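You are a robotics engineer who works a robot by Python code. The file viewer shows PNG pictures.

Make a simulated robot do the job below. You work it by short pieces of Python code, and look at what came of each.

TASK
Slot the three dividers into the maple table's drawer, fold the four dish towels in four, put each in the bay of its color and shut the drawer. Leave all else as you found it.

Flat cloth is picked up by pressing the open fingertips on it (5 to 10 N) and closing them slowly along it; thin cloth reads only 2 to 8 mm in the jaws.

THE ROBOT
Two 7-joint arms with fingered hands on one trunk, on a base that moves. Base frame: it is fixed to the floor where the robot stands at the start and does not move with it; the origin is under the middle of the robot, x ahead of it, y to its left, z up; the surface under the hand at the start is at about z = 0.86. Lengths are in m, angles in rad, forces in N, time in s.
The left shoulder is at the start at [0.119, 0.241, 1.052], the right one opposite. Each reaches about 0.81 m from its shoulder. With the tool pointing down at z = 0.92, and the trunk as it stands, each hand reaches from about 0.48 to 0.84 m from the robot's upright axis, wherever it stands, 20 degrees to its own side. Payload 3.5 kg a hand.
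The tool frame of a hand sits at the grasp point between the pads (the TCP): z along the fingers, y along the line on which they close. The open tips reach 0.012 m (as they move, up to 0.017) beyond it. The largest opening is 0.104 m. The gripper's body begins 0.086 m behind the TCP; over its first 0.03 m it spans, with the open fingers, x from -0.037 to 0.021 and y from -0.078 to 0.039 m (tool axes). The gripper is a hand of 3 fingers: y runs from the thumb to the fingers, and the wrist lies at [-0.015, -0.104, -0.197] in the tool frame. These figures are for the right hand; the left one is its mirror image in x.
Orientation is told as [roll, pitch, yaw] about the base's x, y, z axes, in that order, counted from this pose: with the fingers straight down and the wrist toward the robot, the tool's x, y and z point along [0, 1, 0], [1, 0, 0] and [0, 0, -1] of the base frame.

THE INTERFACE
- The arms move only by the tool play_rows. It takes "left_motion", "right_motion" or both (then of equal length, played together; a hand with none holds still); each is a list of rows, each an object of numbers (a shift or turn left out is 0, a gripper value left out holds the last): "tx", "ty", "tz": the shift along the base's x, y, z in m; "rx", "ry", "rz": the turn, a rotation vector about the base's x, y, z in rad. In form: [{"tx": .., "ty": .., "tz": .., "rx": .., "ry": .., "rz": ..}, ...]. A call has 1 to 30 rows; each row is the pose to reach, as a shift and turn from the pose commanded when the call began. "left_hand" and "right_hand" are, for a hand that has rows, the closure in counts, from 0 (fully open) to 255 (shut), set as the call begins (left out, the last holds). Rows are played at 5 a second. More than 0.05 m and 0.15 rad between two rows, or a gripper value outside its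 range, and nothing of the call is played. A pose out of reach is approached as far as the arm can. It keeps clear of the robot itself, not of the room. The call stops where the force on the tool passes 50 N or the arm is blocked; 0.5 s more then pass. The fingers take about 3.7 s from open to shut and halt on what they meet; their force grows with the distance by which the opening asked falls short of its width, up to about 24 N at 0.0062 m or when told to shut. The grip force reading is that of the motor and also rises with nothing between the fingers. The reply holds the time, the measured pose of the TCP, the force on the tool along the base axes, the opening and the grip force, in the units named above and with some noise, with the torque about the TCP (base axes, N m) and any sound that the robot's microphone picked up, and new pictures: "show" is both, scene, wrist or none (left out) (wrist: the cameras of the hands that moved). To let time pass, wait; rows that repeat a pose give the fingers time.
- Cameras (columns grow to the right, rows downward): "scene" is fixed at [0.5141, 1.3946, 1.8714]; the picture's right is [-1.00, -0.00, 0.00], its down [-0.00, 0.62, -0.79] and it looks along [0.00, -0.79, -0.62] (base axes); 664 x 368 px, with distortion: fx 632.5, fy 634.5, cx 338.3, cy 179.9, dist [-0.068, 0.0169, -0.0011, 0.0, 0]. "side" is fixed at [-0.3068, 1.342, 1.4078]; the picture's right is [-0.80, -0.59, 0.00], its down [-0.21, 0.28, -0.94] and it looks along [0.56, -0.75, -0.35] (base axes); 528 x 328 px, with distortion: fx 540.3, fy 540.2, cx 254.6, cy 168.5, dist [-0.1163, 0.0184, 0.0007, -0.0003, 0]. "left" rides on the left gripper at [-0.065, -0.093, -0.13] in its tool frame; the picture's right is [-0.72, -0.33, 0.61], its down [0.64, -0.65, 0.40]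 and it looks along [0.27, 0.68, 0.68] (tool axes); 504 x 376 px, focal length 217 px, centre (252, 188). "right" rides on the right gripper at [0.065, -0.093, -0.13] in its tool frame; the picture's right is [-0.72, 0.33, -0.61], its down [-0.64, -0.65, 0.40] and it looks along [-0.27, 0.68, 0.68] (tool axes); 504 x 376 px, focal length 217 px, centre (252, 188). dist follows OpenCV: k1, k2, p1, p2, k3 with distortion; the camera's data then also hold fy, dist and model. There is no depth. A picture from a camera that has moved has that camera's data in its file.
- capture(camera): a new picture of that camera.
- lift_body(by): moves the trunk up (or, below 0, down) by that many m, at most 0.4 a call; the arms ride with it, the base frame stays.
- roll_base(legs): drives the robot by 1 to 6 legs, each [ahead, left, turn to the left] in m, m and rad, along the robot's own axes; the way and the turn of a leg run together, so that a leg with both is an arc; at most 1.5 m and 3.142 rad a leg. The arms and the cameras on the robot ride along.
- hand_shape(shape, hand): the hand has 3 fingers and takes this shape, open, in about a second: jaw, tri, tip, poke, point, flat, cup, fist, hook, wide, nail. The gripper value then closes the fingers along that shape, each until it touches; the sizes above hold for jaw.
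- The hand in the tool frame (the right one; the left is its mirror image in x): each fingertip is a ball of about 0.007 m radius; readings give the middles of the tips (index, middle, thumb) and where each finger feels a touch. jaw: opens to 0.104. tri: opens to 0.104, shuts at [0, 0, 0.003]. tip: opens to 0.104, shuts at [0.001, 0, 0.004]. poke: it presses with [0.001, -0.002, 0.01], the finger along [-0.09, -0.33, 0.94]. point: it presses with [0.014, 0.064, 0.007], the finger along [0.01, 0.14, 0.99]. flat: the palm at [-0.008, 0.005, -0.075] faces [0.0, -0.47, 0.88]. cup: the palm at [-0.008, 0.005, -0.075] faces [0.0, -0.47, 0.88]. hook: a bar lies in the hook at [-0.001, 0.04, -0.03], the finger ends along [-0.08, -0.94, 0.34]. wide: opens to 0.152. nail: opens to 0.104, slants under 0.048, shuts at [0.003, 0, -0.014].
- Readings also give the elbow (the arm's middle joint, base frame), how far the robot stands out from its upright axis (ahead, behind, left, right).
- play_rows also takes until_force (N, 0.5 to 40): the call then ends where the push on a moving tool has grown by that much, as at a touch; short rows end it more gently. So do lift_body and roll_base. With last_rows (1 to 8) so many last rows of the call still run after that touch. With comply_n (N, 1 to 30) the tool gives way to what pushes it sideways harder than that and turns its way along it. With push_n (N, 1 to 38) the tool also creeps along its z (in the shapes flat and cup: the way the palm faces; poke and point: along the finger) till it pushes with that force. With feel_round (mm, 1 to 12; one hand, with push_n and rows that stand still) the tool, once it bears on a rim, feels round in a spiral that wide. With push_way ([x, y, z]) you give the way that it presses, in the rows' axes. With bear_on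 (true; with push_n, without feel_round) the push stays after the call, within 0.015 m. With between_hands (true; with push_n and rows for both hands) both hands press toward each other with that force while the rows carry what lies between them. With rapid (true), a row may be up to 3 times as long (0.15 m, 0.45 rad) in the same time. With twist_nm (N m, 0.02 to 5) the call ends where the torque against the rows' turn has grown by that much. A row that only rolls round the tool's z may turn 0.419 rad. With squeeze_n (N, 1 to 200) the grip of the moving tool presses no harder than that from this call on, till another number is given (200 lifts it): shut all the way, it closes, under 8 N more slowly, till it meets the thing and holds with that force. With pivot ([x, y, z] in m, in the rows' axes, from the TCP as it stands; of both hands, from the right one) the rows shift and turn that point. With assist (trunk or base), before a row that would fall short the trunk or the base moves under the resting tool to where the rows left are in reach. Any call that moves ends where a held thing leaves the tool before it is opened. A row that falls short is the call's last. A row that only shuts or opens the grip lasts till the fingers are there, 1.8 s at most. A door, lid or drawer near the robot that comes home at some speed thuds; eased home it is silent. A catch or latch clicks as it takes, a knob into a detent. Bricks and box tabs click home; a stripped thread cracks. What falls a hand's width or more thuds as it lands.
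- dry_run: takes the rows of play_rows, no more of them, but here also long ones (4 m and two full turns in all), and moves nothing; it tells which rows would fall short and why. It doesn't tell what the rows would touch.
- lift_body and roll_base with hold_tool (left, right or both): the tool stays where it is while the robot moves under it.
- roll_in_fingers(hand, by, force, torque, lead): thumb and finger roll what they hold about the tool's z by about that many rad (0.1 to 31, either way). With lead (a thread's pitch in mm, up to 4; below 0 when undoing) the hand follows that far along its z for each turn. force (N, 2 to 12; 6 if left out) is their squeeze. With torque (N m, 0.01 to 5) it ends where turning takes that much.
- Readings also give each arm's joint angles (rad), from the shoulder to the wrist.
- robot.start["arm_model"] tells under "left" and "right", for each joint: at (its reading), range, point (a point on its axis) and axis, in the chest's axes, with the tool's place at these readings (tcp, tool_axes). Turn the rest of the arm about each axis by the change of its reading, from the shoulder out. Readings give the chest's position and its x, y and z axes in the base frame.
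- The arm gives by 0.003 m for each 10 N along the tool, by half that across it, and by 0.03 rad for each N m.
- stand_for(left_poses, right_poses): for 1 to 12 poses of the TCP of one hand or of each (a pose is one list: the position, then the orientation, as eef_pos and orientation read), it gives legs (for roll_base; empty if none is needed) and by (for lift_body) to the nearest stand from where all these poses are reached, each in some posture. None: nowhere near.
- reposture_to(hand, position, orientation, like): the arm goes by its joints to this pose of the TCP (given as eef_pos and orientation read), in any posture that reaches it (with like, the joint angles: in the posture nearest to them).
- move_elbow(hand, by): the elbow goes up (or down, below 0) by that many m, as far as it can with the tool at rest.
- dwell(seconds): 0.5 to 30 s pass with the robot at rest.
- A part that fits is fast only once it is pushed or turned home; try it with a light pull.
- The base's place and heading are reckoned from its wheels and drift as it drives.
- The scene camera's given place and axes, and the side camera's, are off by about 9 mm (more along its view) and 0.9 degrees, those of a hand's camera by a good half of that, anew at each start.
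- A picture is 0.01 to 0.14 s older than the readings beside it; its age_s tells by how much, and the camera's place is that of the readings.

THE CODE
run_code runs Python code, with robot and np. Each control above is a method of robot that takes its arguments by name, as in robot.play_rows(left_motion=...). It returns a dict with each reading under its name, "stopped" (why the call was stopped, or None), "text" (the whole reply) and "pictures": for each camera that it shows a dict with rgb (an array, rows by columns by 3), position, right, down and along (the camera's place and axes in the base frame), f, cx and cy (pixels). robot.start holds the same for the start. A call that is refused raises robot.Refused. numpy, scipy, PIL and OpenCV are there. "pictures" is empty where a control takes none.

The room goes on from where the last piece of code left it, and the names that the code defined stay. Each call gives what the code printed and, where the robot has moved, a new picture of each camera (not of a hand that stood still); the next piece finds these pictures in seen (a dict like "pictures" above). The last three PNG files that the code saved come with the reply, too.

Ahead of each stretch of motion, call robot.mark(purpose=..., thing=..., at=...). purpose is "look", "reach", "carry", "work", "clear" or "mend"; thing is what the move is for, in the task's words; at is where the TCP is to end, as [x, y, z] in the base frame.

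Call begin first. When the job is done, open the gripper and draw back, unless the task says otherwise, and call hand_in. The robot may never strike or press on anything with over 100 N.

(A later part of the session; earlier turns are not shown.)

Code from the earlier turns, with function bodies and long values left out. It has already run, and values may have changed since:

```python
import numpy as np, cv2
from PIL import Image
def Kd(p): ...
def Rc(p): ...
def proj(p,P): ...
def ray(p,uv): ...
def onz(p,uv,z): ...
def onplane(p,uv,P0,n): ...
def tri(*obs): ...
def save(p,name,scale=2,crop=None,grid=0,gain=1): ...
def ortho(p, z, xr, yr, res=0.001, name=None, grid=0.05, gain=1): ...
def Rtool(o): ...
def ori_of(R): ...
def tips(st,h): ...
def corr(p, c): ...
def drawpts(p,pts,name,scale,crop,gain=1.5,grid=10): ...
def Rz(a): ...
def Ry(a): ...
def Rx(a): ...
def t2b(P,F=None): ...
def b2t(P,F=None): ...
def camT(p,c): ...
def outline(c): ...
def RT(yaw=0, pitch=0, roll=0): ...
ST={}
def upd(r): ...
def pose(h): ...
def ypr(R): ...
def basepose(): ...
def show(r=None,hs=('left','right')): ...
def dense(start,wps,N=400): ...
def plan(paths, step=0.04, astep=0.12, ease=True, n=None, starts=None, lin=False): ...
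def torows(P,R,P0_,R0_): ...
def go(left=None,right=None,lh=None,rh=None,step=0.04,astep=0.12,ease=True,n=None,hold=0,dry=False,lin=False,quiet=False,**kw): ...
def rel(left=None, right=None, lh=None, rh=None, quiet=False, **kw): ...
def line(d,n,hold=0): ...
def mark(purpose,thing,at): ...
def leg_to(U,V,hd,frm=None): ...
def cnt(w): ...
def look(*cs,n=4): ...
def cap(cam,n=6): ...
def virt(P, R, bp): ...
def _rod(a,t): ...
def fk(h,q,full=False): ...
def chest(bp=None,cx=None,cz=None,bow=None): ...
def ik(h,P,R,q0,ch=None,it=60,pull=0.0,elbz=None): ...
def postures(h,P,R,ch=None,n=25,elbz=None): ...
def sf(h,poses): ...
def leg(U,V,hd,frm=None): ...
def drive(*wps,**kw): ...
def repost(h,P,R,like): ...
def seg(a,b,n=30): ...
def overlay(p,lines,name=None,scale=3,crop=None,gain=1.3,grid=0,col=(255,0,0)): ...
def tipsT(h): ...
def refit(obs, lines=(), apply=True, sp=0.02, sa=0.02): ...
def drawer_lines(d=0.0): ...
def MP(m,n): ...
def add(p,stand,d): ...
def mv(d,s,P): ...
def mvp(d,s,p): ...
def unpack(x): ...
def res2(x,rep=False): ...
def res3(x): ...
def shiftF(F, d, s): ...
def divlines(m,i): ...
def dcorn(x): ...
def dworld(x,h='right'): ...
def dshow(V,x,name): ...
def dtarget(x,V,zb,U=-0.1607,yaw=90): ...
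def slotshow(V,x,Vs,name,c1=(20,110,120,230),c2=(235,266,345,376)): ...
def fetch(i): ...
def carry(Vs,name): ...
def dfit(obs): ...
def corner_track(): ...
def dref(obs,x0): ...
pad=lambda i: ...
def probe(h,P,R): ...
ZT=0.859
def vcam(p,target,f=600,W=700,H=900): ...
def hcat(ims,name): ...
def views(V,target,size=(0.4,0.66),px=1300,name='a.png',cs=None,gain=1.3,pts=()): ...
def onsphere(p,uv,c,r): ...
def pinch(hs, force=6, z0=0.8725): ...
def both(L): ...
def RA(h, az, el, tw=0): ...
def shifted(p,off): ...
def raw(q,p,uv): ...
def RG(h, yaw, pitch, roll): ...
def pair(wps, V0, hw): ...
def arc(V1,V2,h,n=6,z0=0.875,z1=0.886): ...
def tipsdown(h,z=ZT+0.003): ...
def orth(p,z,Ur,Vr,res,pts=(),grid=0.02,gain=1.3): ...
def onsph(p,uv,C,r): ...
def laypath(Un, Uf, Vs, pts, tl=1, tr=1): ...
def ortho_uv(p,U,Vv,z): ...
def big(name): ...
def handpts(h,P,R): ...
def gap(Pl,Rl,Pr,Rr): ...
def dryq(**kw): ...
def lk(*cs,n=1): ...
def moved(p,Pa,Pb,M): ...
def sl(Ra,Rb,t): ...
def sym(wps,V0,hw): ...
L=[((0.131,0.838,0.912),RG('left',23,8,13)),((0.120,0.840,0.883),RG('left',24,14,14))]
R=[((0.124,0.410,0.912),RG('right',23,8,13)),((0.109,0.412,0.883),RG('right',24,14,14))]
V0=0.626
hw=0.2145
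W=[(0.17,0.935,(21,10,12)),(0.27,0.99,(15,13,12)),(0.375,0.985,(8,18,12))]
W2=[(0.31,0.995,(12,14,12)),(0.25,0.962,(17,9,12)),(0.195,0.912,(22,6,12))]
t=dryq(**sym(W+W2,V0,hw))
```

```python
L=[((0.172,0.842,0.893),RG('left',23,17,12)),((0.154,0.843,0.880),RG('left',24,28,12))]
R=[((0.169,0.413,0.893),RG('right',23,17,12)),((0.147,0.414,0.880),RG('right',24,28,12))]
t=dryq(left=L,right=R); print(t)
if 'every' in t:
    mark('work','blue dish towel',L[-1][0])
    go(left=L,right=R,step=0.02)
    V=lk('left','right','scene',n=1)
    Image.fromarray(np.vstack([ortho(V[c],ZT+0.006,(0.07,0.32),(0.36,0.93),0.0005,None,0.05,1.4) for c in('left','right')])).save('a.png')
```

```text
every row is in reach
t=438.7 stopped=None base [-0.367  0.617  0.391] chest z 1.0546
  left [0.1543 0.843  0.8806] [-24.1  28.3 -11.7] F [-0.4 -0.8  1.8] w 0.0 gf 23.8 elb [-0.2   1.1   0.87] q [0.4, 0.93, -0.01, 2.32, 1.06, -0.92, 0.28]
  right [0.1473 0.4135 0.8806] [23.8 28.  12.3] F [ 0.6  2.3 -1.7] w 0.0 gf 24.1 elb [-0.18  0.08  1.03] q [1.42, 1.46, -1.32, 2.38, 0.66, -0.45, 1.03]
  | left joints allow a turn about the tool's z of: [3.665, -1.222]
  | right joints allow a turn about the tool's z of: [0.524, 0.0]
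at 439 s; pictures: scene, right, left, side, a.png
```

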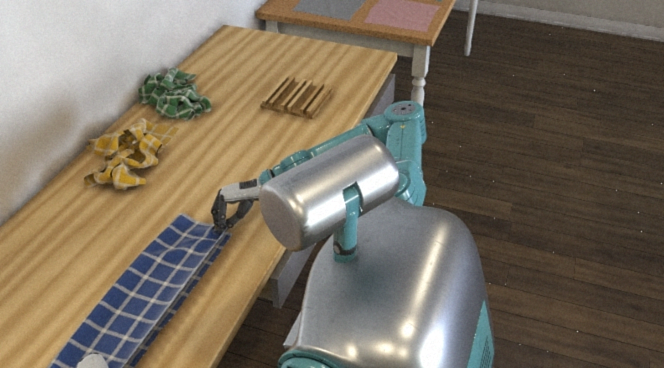

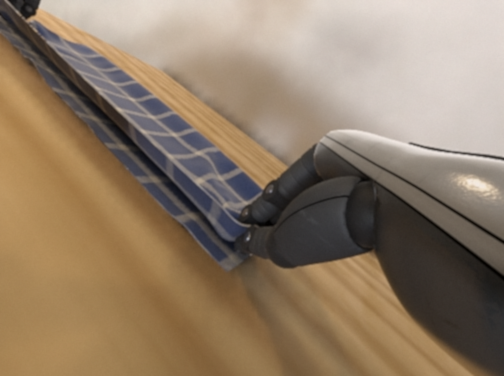

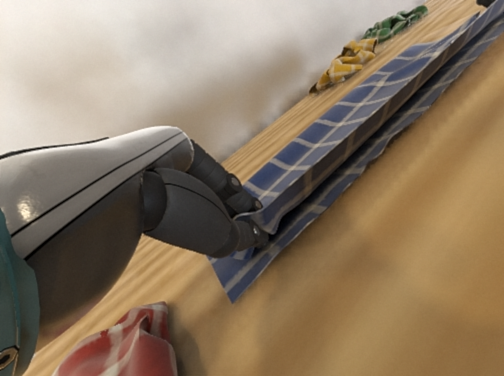

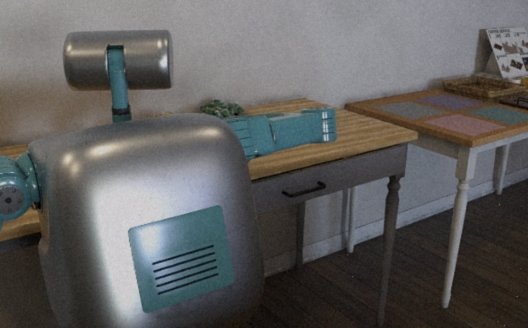

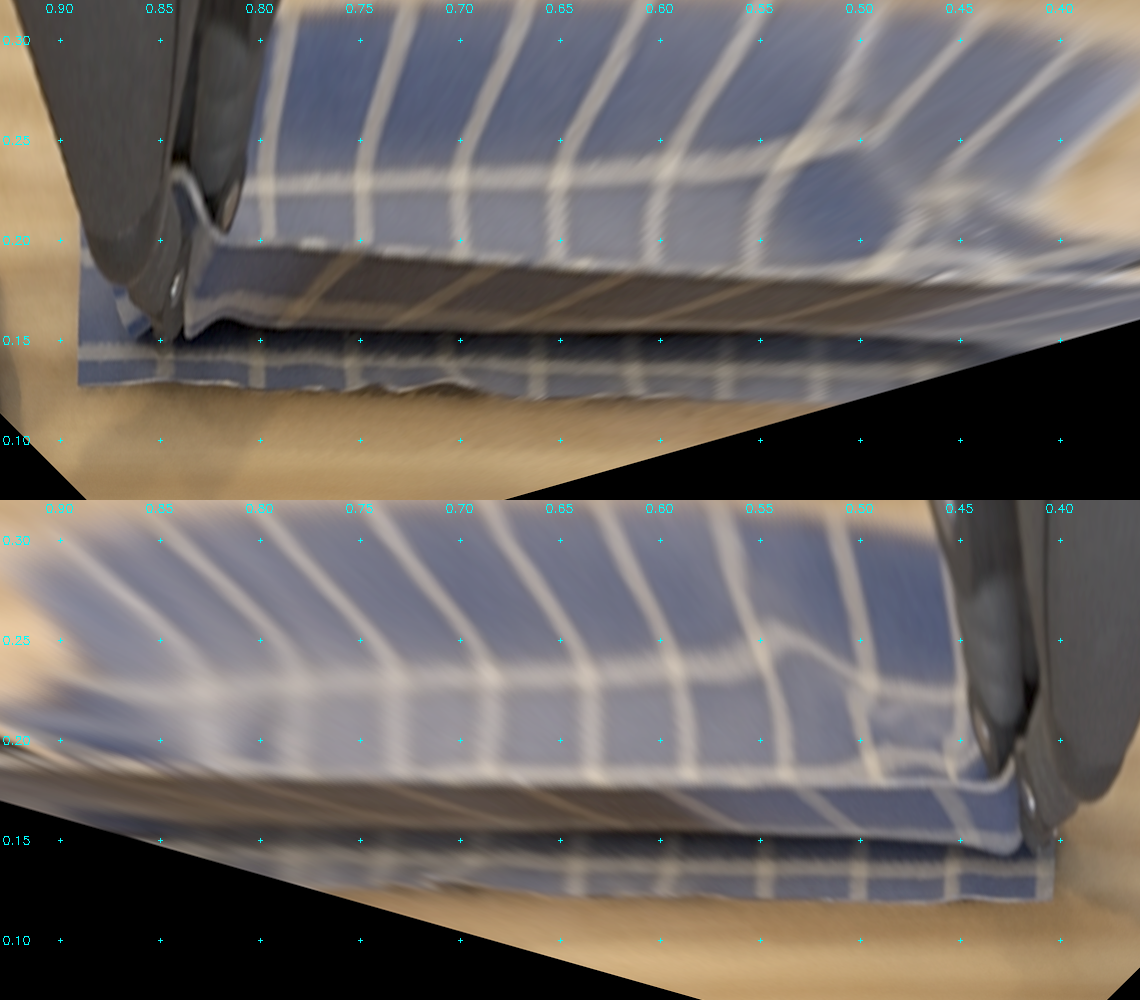

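```python
L=[((0.138,0.848,0.884),RG('left',26,20,13)),((0.125,0.852,0.905),RG('left',30,10,13)),((0.14,0.82,0.95),RG('left',42,2,8)),((0.19,0.70,0.96),RG('left',72,0,0))]
R=[((0.131,0.408,0.884),RG('right',26,20,13)),((0.118,0.403,0.905),RG('right',30,10,13)),((0.12,0.41,0.95),RG('right',40,2,8)),((0.14,0.42,1.0),RG('right',55,0,0))]
t=dryq(left=L,right=R); print(t)
if 'every' in t:
    mark('clear','blue dish towel',L[1][0])
    rel(left=[(0,0,0)]*2,right=[(0,0,0)]*2,lh=cnt(0.026),rh=cnt(0.026),quiet=True)
    go(left=L,right=R,step=0.025,astep=0.13)
    V=lk('left','right','scene',n=3)
    Image.fromarray(np.vstack([ortho(V[c],ZT+0.006,(0.07,0.32),(0.36,0.93),0.0006,None,0.05,1.4) for c in('left','right','scene')])).save('a.png')
```

```text
every row is in reach
t=443.2 stopped=None base [-0.367  0.617  0.391] chest z 1.0541
  left [0.1897 0.6996 0.9585] [-71.9  -0.4   0. ] F [-0.3  0.3  0.2] w 0.0273 gf 0.0 elb [0.03 0.97 0.98] q [1.54, 0.41, -0.72, 1.64, 1.42, -1.66, -0.21]
  right [0.1405 0.4207 0.9988] [55.2  0.1 -0.2] F [-0.2 -0.7 -0.4] w 0.0269 gf 0.1 elb [-0.07  0.13  1.08] q [1.95, 1.05, -1.17, 1.96, 1.8, -1.34, 0.02]
  | left joints allow a turn about the tool's z of: [1.396, -3.491]
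  | right joints allow a turn about the tool's z of: [3.316, -2.618]
at 443 s; pictures: scene, right, left, side, a.png
```

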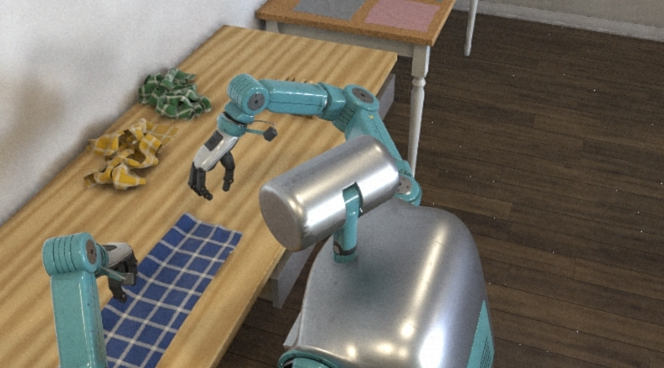

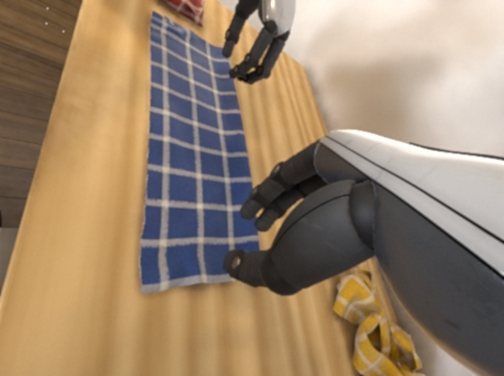

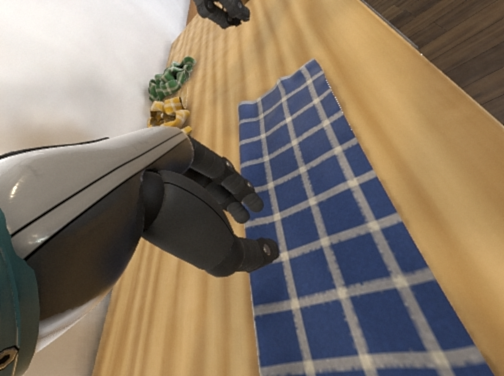

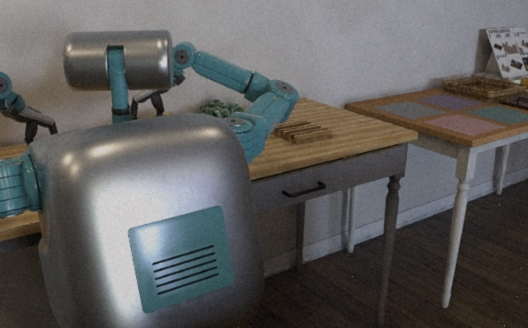

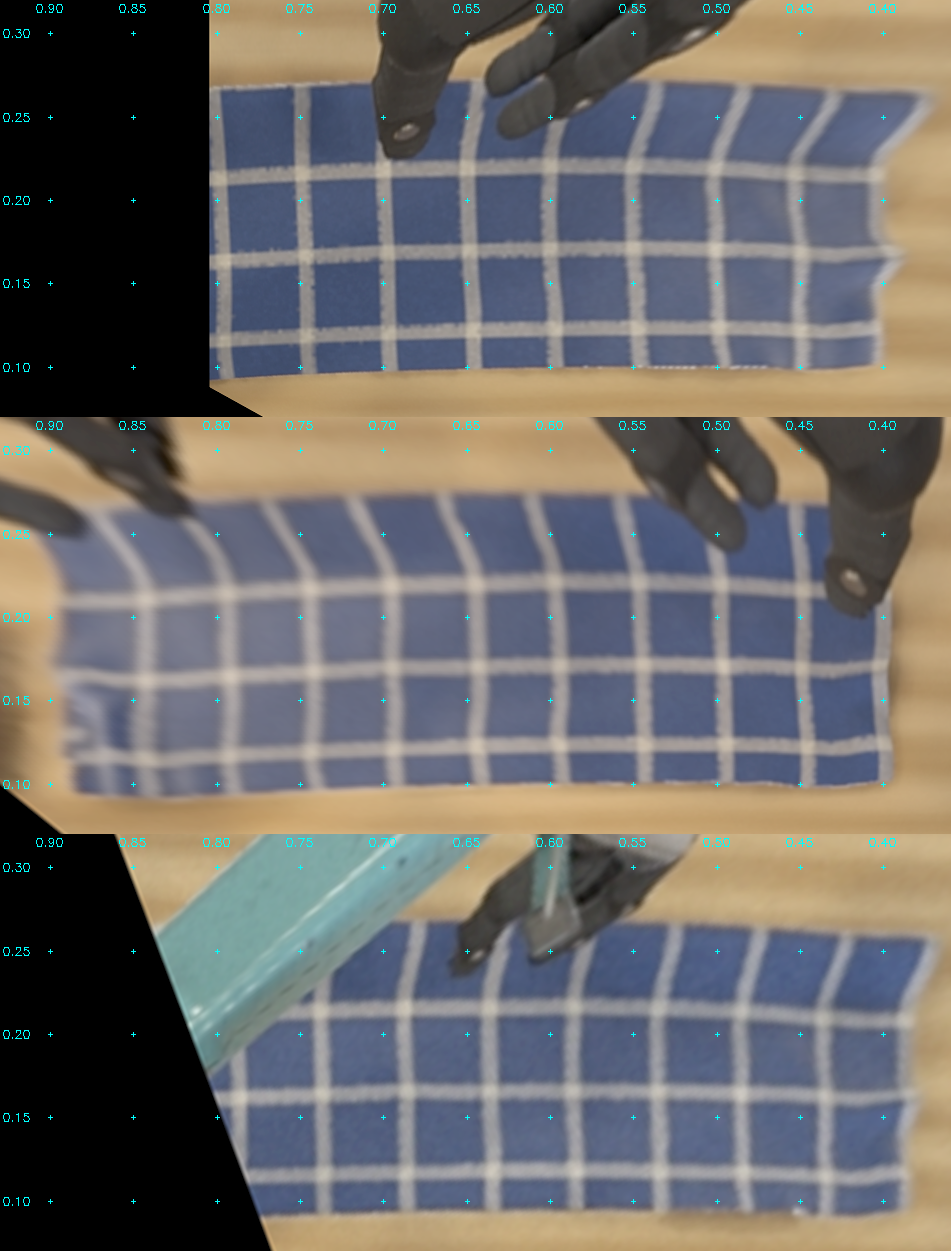

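```python
mark('reach','blue dish towel',(0.195,0.645,0.873))
go(left=[((0.194,0.652,0.92),RT(-86,0)),((0.194,0.6455,0.882),RT(-89,0))],lh=cnt(0.06),step=0.02,hold=1,quiet=True)
print(ST['left_grip_width'])
pinch(['left'],force=7)
mark('work','blue dish towel',(0.25,0.775,1.12))
go(left=[((0.194,0.6455,0.96),RT(-89,0))],step=0.022)
V=lk('left','right','scene',n=1)
Q=views(V,(0.19,0.645,0.9),size=(0.36,0.3),px=1700,name='a.png',gain=1.6)
```

```text
0.0584
t=450.1 stopped=None base [-0.367  0.617  0.391] chest z 1.0541
  left [0.1945 0.6457 0.8734] [-89.1   0.4   0.1] F [-0.3  1.4  7.2] w 0.0 gf 23.8 elb [0.03 0.93 0.94] q [1.42, 0.28, -0.81, 1.47, 1.41, -1.56, -0.58]
  | left joints allow a turn about the tool's z of: [1.222, -3.665]
left z at touch 0.8728 [[-0.0068, 0.001, 0.0035], [0.0078, 0.0023, 0.0038], [-0.0001, -0.0128, 0.0031]]
t=451.5 stopped=None base [-0.367  0.617  0.391] chest z 1.0541
  left [0.1936 0.6461 0.9562] [-89.1  -0.2  -0.3] F [-0.4  0.1 -0.6] w 0.0 gf 24.2 elb [0.05 0.91 0.99] q [1.6, 0.23, -0.75, 1.4, 1.48, -1.69, -0.51]
  | left joints allow a turn about the tool's z of: [0.873, -3.316]
at 452 s; pictures: scene, left, side, a.png
```

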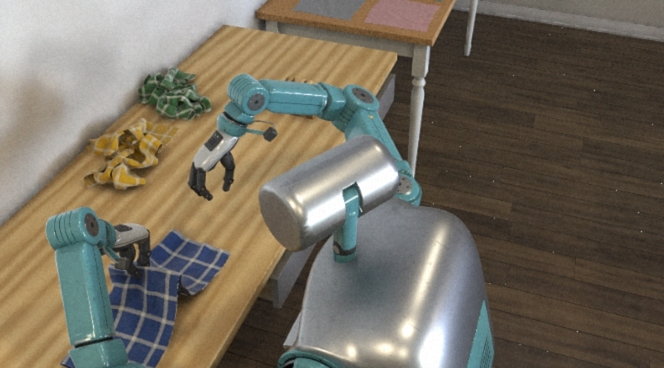

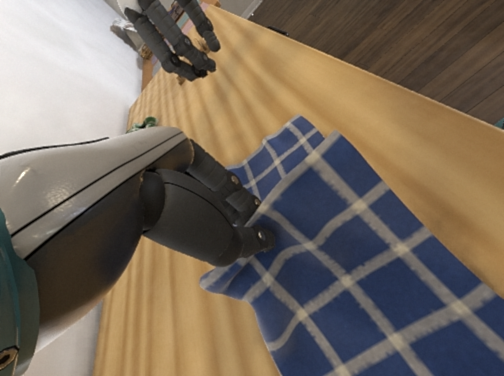

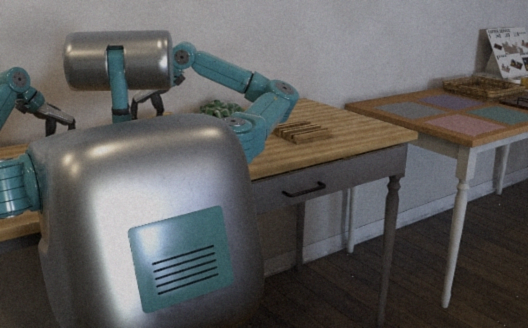

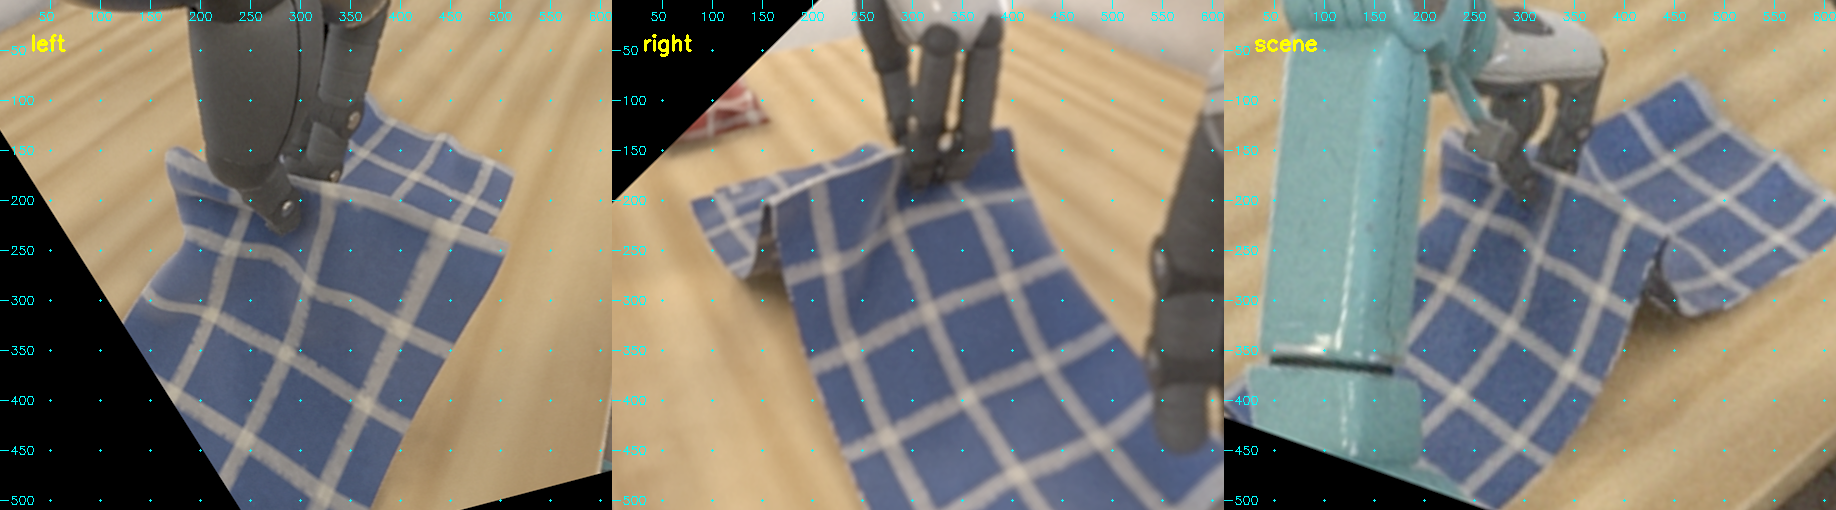

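```python
L=[((0.194,0.648,1.04),RT(-88,0)),((0.197,0.665,1.105),RT(-75,2)),((0.205,0.72,1.125),RT(-38,10)),((0.215,0.772,1.12),RT(-3,18))]
t=dryq(left=L); print(t)
if 'every' in t:
    go(left=L,step=0.028,astep=0.11)
    V=lk('left','right','scene',n=1); V=lk('left','right','scene',n=1)
    Q=views(V,(0.215,0.772,1.01),size=(0.34,0.34),px=1800,name='a.png',gain=1.6)
```

```text
every row is in reach
t=455.9 stopped=None base [-0.367  0.617  0.391] chest z 1.0554
  left [0.215  0.7719 1.1203] [-2.6 18.3 -0.1] F [-0.5 -0.5 -0.8] w 0.0 gf 24.7 elb [0.01 1.01 1.1 ] q [2.0, 0.59, -0.94, 1.91, 0.99, -1.81, 0.99]
  | left joints allow a turn about the tool's z of: [2.269, -2.269]
at 459 s; pictures: scene, left, side, a.png
```

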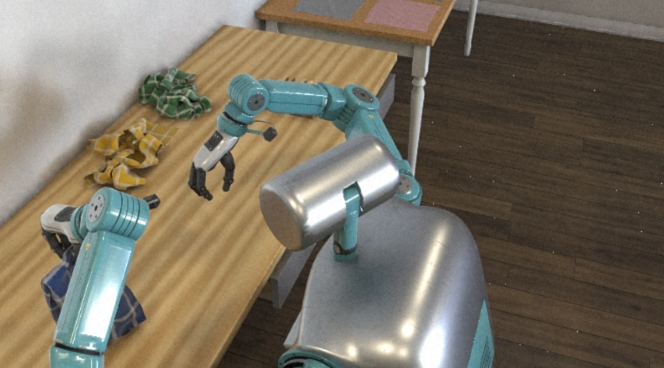

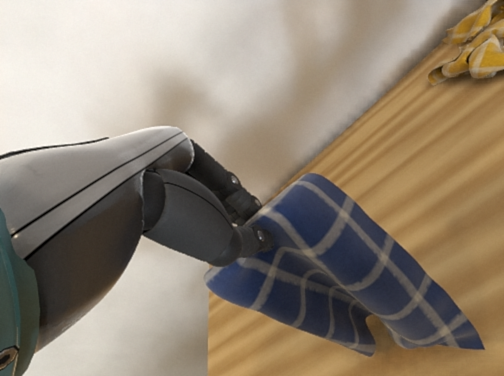

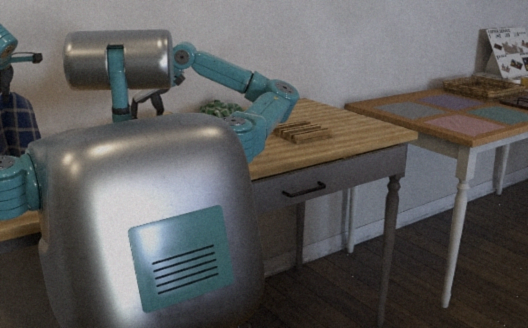

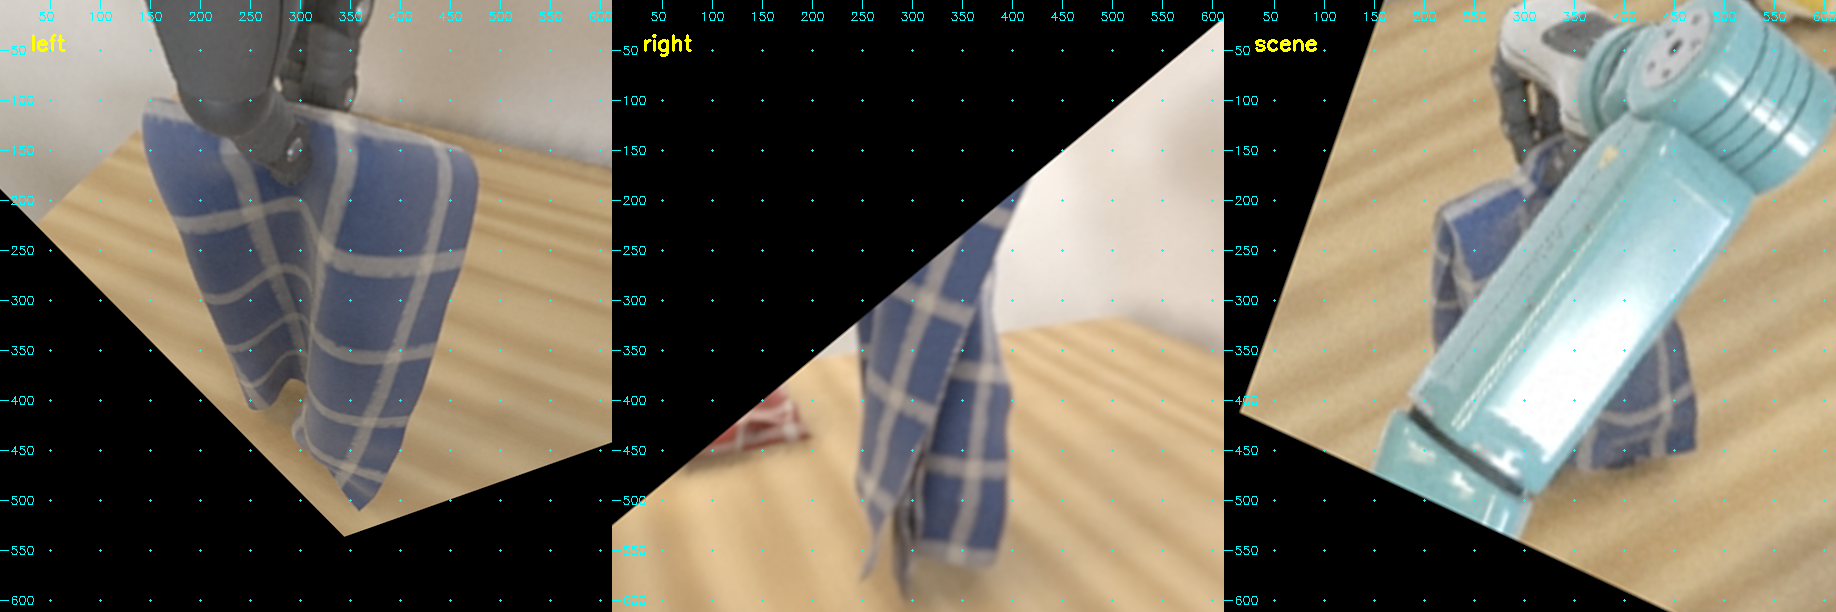

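```python
mark('carry','blue dish towel',(-0.06,0.775,1.04))
drive((-0.51,0.66,0))
Vc=0.778
L=[((0.0,Vc,1.115),RT(0,10)),((-0.07,Vc,1.075),RT(0,4)),((-0.07,Vc,1.02),RT(0,0)),((-0.025,Vc,0.965),RT(0,-6)),((0.05,Vc,0.925),RT(0,-12)),((0.12,Vc,0.903),RT(0,-16))]
L2=[((0.178,Vc,0.884),RT(0,-20))]
print(dryq(left=L+L2))
```

```text
t=461.4 stopped=None base [-0.509  0.664  0.161] chest z 1.0554
  left [0.0735 0.8095 1.1201] [-3.2 18.1  0.1] F [-0.3 -0.  -0.4] w 0.0 gf 23.9 elb [-0.13  1.05  1.1 ] q [2.0, 0.59, -0.94, 1.9, 1.0, -1.81, 0.98]
  right [-0.004   0.4585  0.9984] [54.6  0.1 -0.2] F [0.4 0.3 0. ] w 0.0269 gf 0.1 elb [-0.22  0.17  1.08] q [1.94, 1.05, -1.18, 1.96, 1.8, -1.34, 0.02]
every row is in reach
at 462 s; pictures: scene, right, left, side
```

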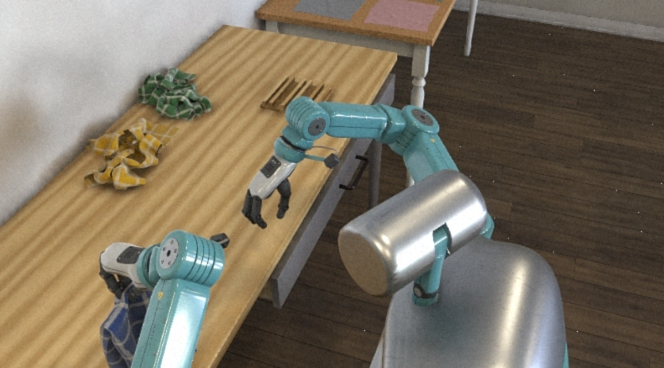

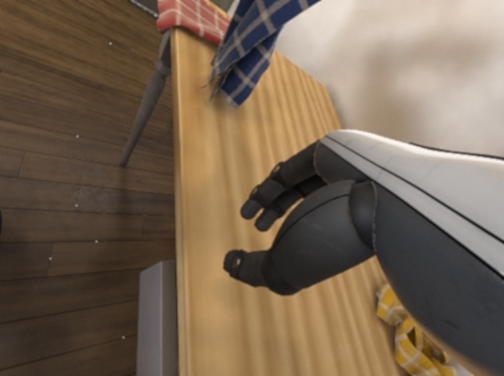

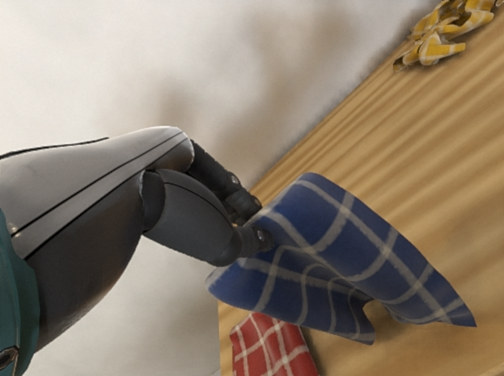

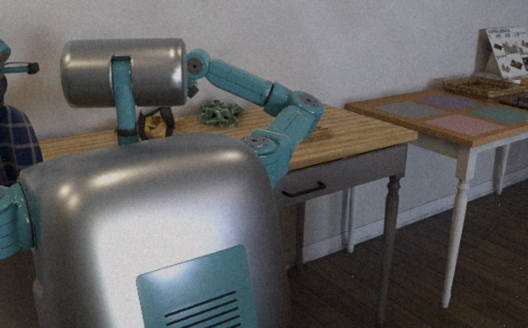

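```python
L=[((-0.03,Vc,1.12),RT(0,10)),((-0.075,Vc,1.09),RT(0,4)),((-0.07,Vc,1.02),RT(0,0)),((-0.025,Vc,0.965),RT(0,-6)),((0.05,Vc,0.925),RT(0,-12)),((0.12,Vc,0.903),RT(0,-16))]
R=[((0.0,0.56,1.01),RT(62,0))]
t=dryq(left=L,right=R); print(t)
if 'every' in t:
    mark('work','blue dish towel',(0.178,Vc,0.884))
    go(left=L,right=R,step=0.026)
    V=lk('left','right','scene',n=1)
    hcat([ortho(V[c],ZT+0.008,(-0.1,0.24),(0.66,0.94),0.0005,None,0.02,1.5) for c in V],'a.png'); big('a.png')
```

```text
every row is in reach
t=471.0 stopped=None base [-0.509  0.665  0.161] chest z 1.056
  left [0.1203 0.778  0.9038] [ -0.  -16.1  -0. ] F [-1.1  0.4  0.1] w 0.0 gf 23.8 elb [-0.11  1.    1.1 ] q [2.01, 0.44, -1.57, 1.39, 1.4, -1.45, 0.97]
  right [0.0004 0.5597 1.0103] [61.8 -0.2  0.1] F [ 0.2 -0.3  0. ] w 0.0269 gf 0.1 elb [-0.15  0.24  1.09] q [1.98, 0.75, -1.19, 1.87, 1.74, -1.34, 0.11]
  | left joints allow a turn about the tool's z of: [1.571, -1.396]
  | right joints allow a turn about the tool's z of: [3.491, -2.094]
at 471 s; pictures: scene, right, left, side, a.png
```

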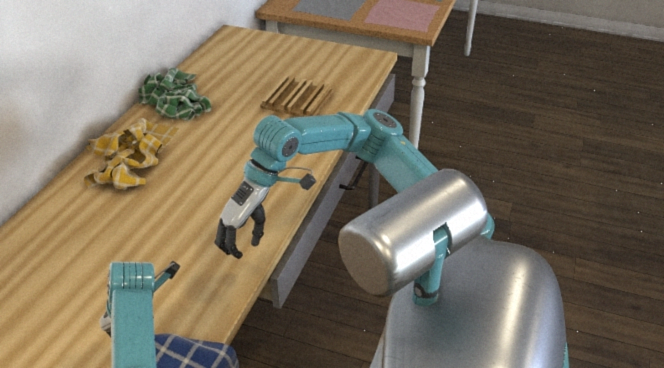

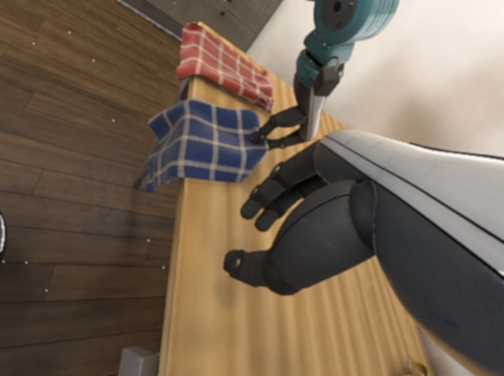

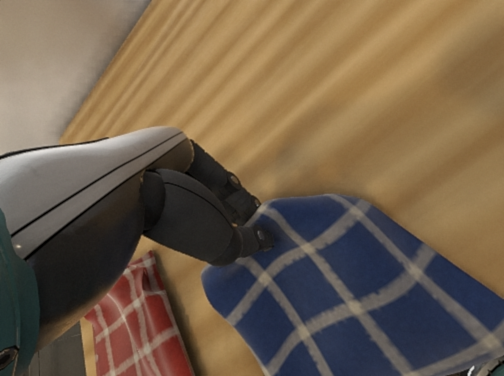

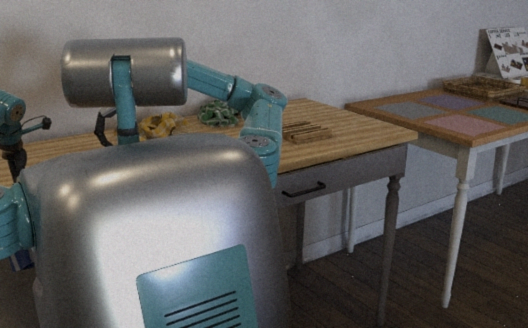

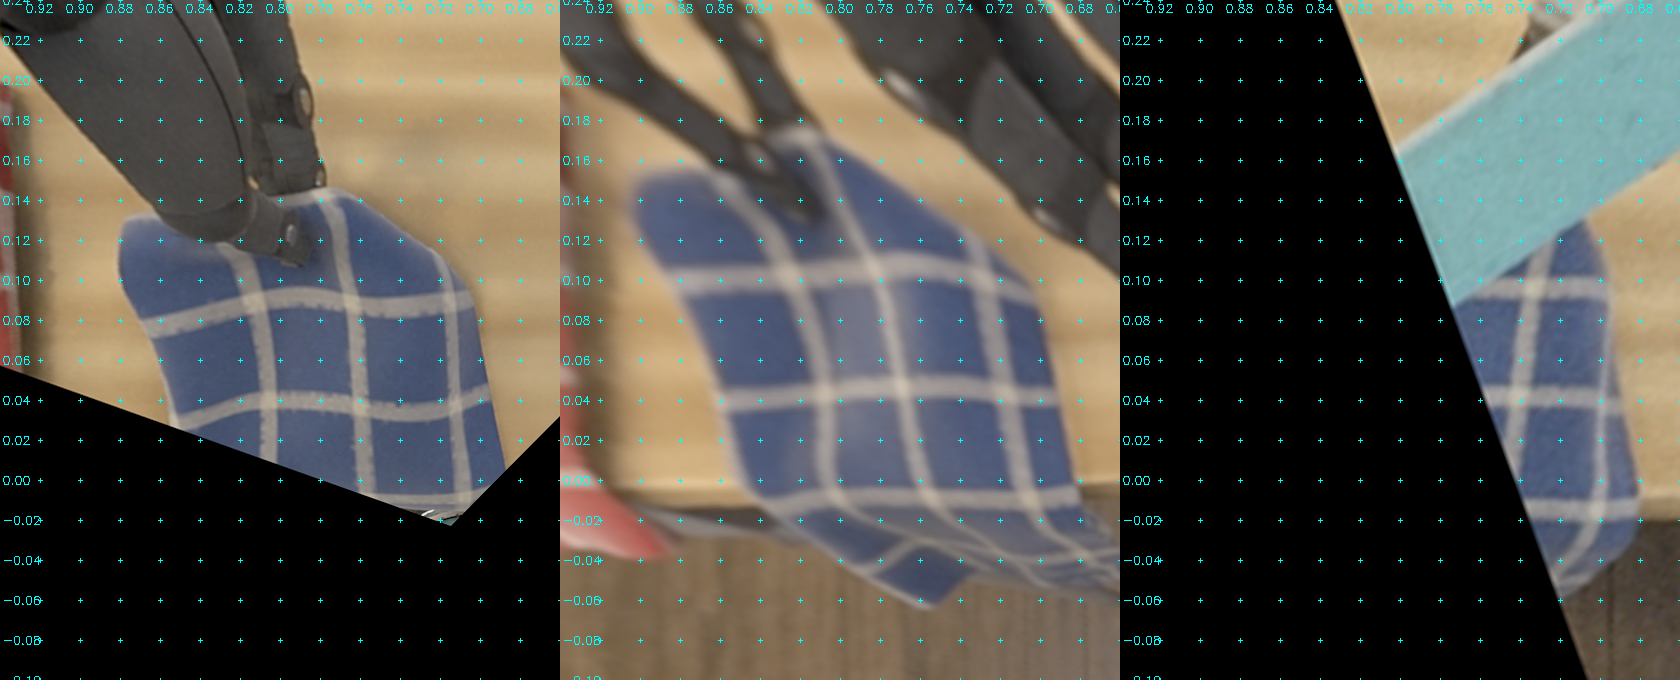

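```python
V=lk('left','right','scene',n=3)
Q=views({c:V[c] for c in('left','right')},(0.11,0.74,0.88),size=(0.2,0.15),px=4400,name='a.png',gain=1.8)
```

```text
at 471 s; pictures: a.png
```

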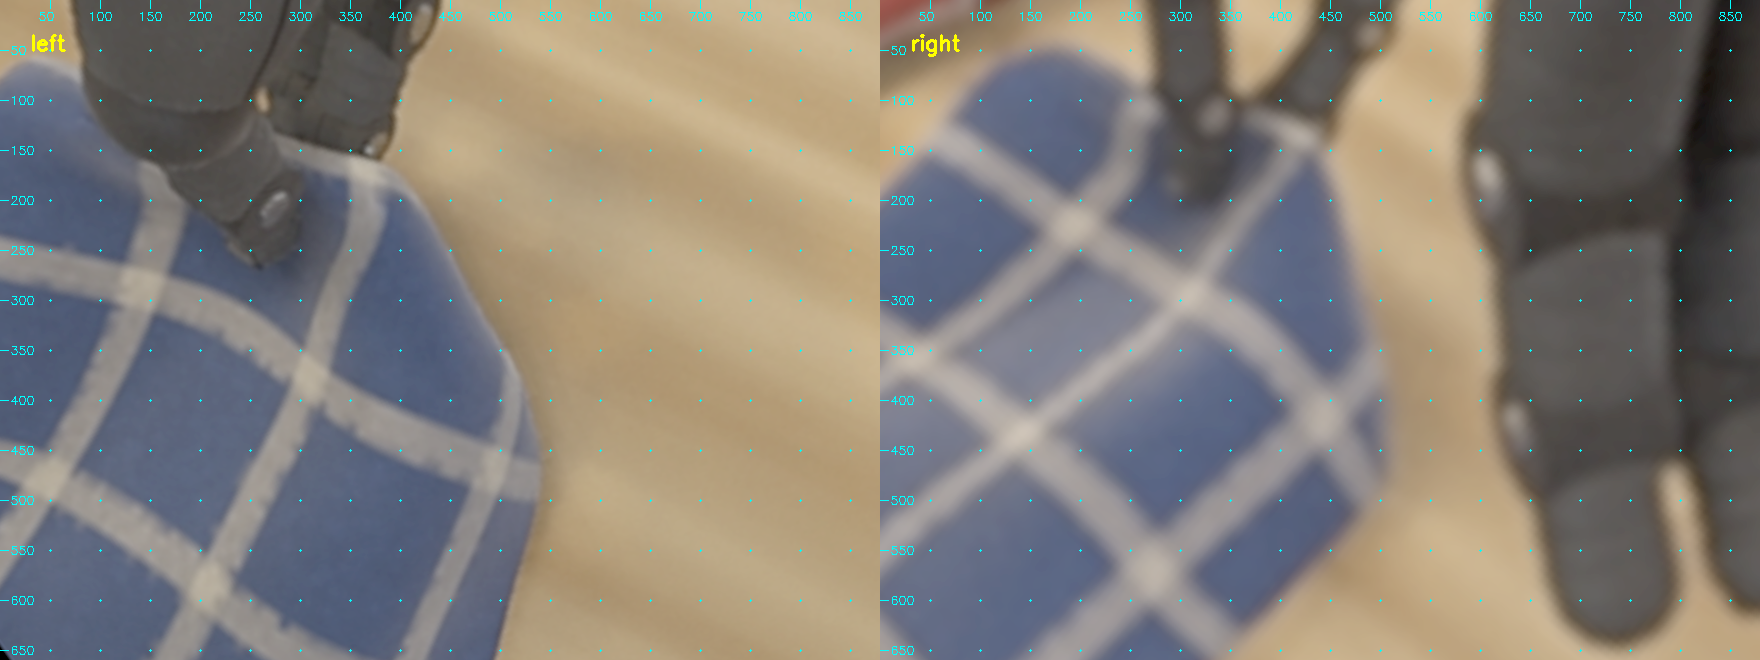

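```python
mark('mend','blue dish towel',(0.15,Vc,0.95))
go(left=[((0.128,Vc,0.935),RT(4,-4)),((0.14,Vc,0.955),RT(8,8))],step=0.02)
V=lk('left','right',n=1)
Q=views({c:V[c] for c in('left','right')},(0.11,0.75,0.91),size=(0.26,0.2),px=3400,name='a.png',gain=1.8)
```

```text
t=473.5 stopped=None base [-0.509  0.665  0.161] chest z 1.0553
  left [0.1396 0.7784 0.9538] [ 7.7  7.9 -0.1] F [-0.5 -0.3 -0.5] w 0.0 gf 23.5 elb [-0.12  1.02  1.12] q [2.11, 0.51, -1.64, 1.7, 1.04, -1.42, 1.38]
  | left joints allow a turn about the tool's z of: [2.269, -1.745]
at 474 s; pictures: scene, left, side, a.png
```

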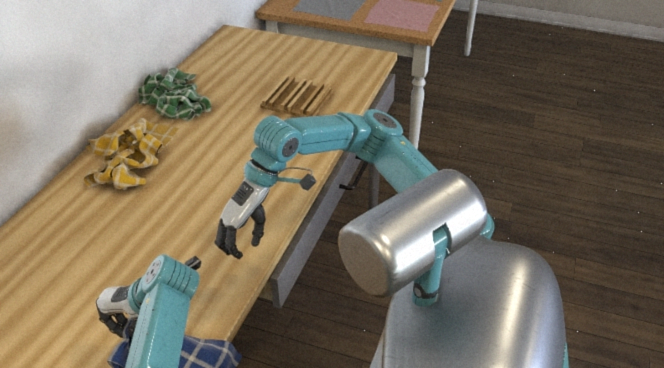

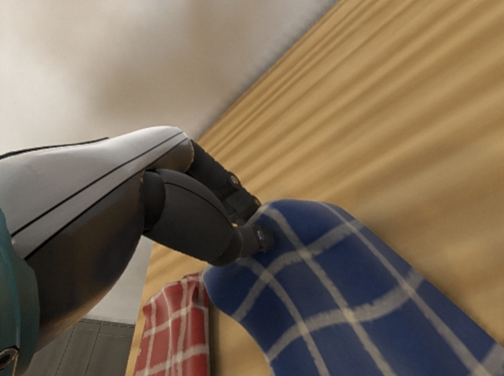

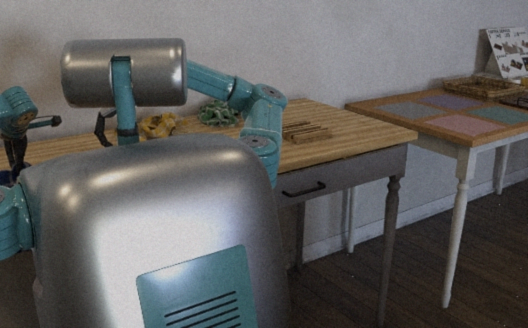

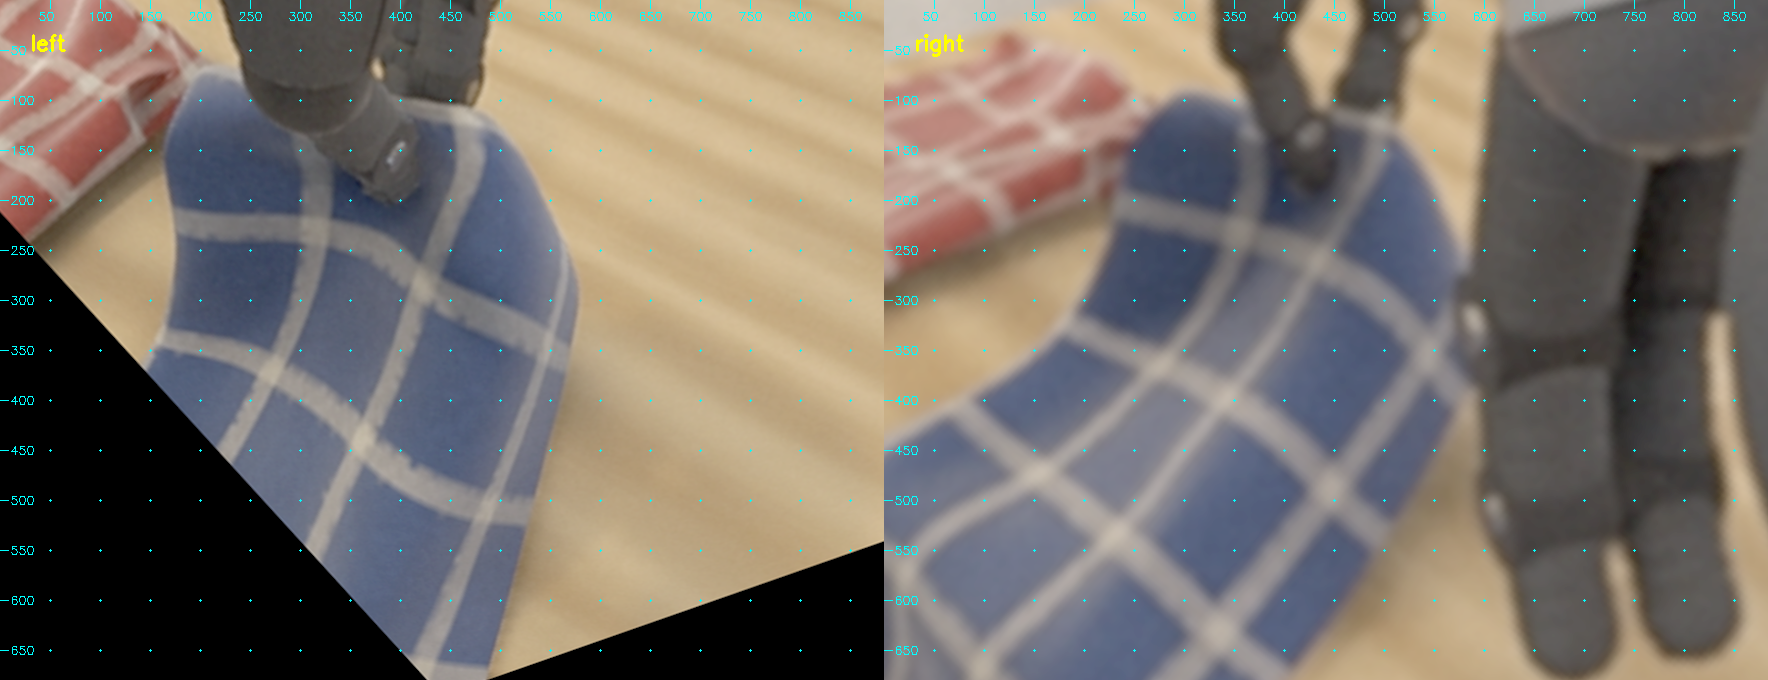

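```python
Rr=RA('right',-5,35)
R=[((0.08,0.58,0.995),sl(pose('right')[1],Rr,0.5)),((0.165,0.645,0.965),Rr)]
t=dryq(right=R); print(t)
if 'every' in t:
    mark('reach','blue dish towel',(0.165,0.72,0.92))
    go(right=R,rh=cnt(0.04),step=0.03)
    V2=lk('left','right',n=2)
    Q2=views({c:V2[c] for c in('left','right')},(0.14,0.74,0.92),size=(0.2,0.16),px=4400,name='a.png',gain=1.9)
```

```text
every row is in reach
t=476.8 stopped=None base [-0.509  0.665  0.161] chest z 1.0555
  right [0.1649 0.6459 0.9651] [ 5.1  0.3 55. ] F [ 0.1  0.  -2. ] w 0.0395 gf 0.1 elb [-0.12  0.28  1.01] q [1.69, 0.58, -1.26, 1.48, 1.49, -0.67, 1.08]
  | right joints allow a turn about the tool's z of: [1.571, -1.396]
at 478 s; pictures: scene, right, side, a.png
```

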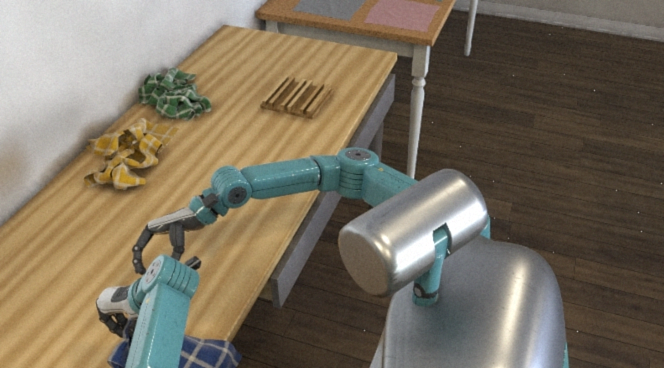

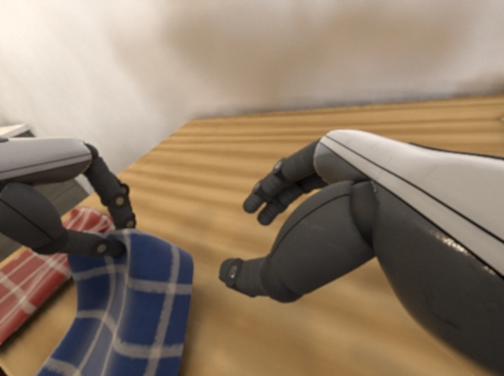

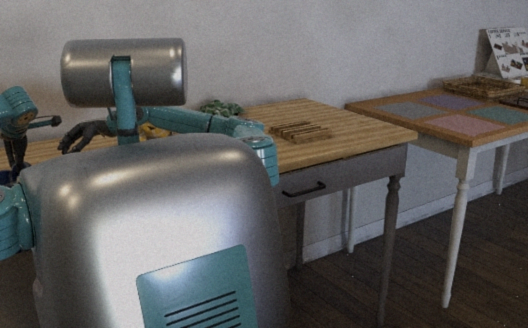

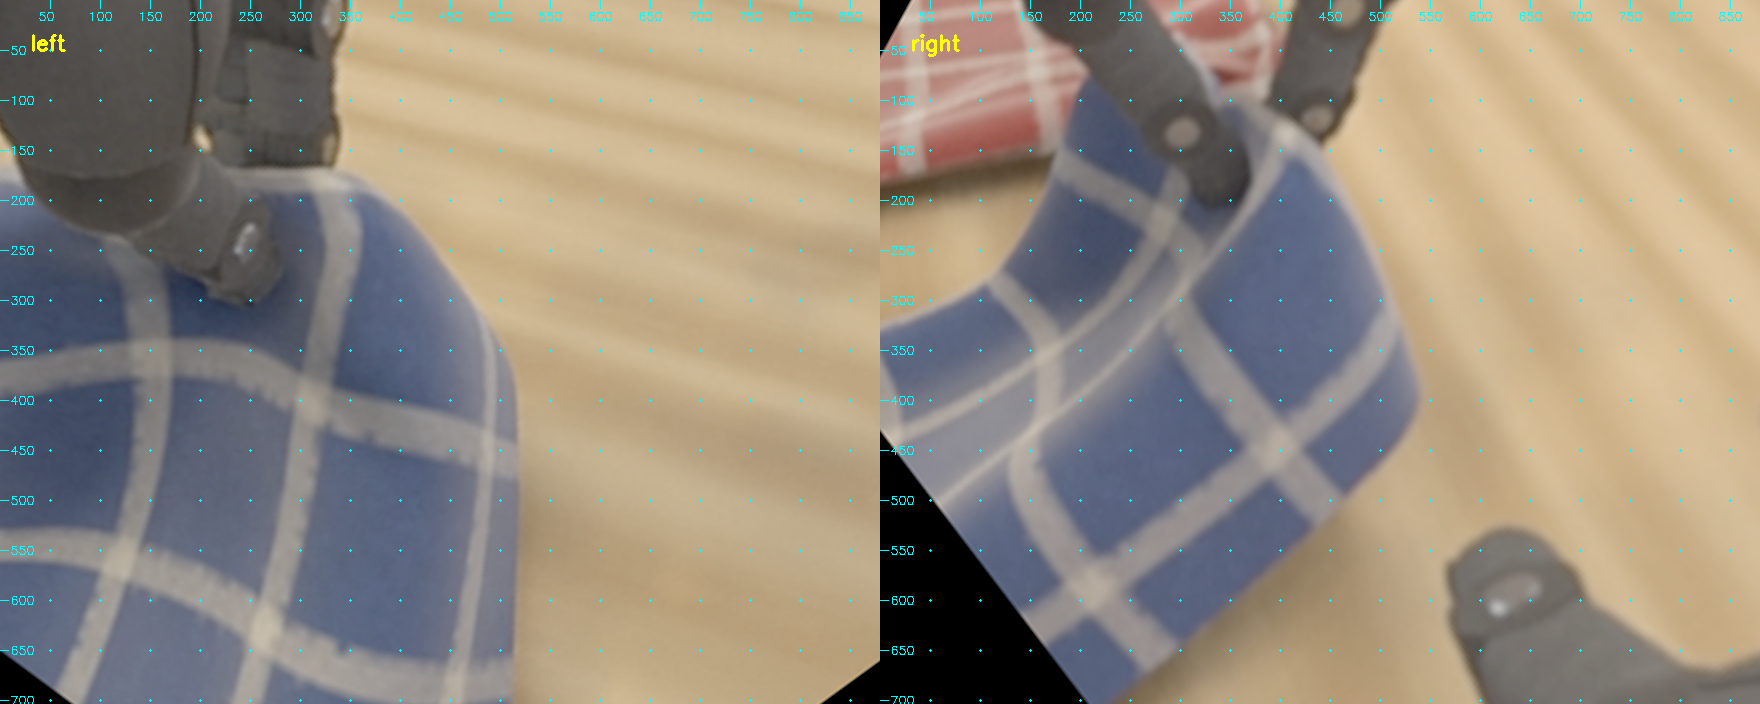

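```python
for n,a,b in[('x',(490,450),(395,455)),('top',(485,330),(515,320)),('corner',(512,375),(540,400)),('x2',(460,680),(215,592)),('mid',(312,405),(300,300)),('midtop',(335,182),(405,135))]:
    print(n,tri((Q2['left'],a),(Q2['right'],b)))
```

```text
x (array([0.1243, 0.7223, 0.9103]), [3.7, 3.7])
top (array([0.1516, 0.7333, 0.9261]), [24.5, 25.2])
corner (array([0.156 , 0.7267, 0.9059]), [22.9, 24.6])
x2 (array([0.0807, 0.7137, 0.8908]), [4.8, 4.4])
mid (array([0.1123, 0.7576, 0.9287]), [0.3, 0.3])
midtop (array([0.1391, 0.7607, 0.9649]), [0.1, 0.1])
at 478 s; pictures: none, as the robot has not moved
```

```python
mark('work','blue dish towel',(0.19,Vc,0.885))
L=[((0.182,Vc,0.955),RT(8,4,-10)),((0.187,Vc,0.93),RT(8,-2,-16)),((0.188,Vc,0.90),RT(6,-10,-10))]
print(RT(0,0,-16)[:,0])
t=dryq(left=L); print(t)
if 'every' in t:
    go(left=L,step=0.018)
    V2=lk('left','right',n=1)
    Q2=views({c:V2[c] for c in('left','right')},(0.15,0.75,0.88),size=(0.24,0.18),px=3700,name='a.png',gain=1.9)
```

```text
[ 0.      0.9613 -0.2756]
every row is in reach
t=479.6 stopped=None base [-0.509  0.665  0.161] chest z 1.0556
  left [0.1877 0.7776 0.9007] [  6.1  -9.8 -10. ] F [-0.5  1.2  0.5] w 0.0 gf 23.9 elb [-0.1   1.    1.08] q [1.96, 0.41, -1.55, 1.19, 1.35, -1.25, 1.0]
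  | left joints allow a turn about the tool's z of: [1.222, -0.873]
at 480 s; pictures: scene, left, side, a.png
```

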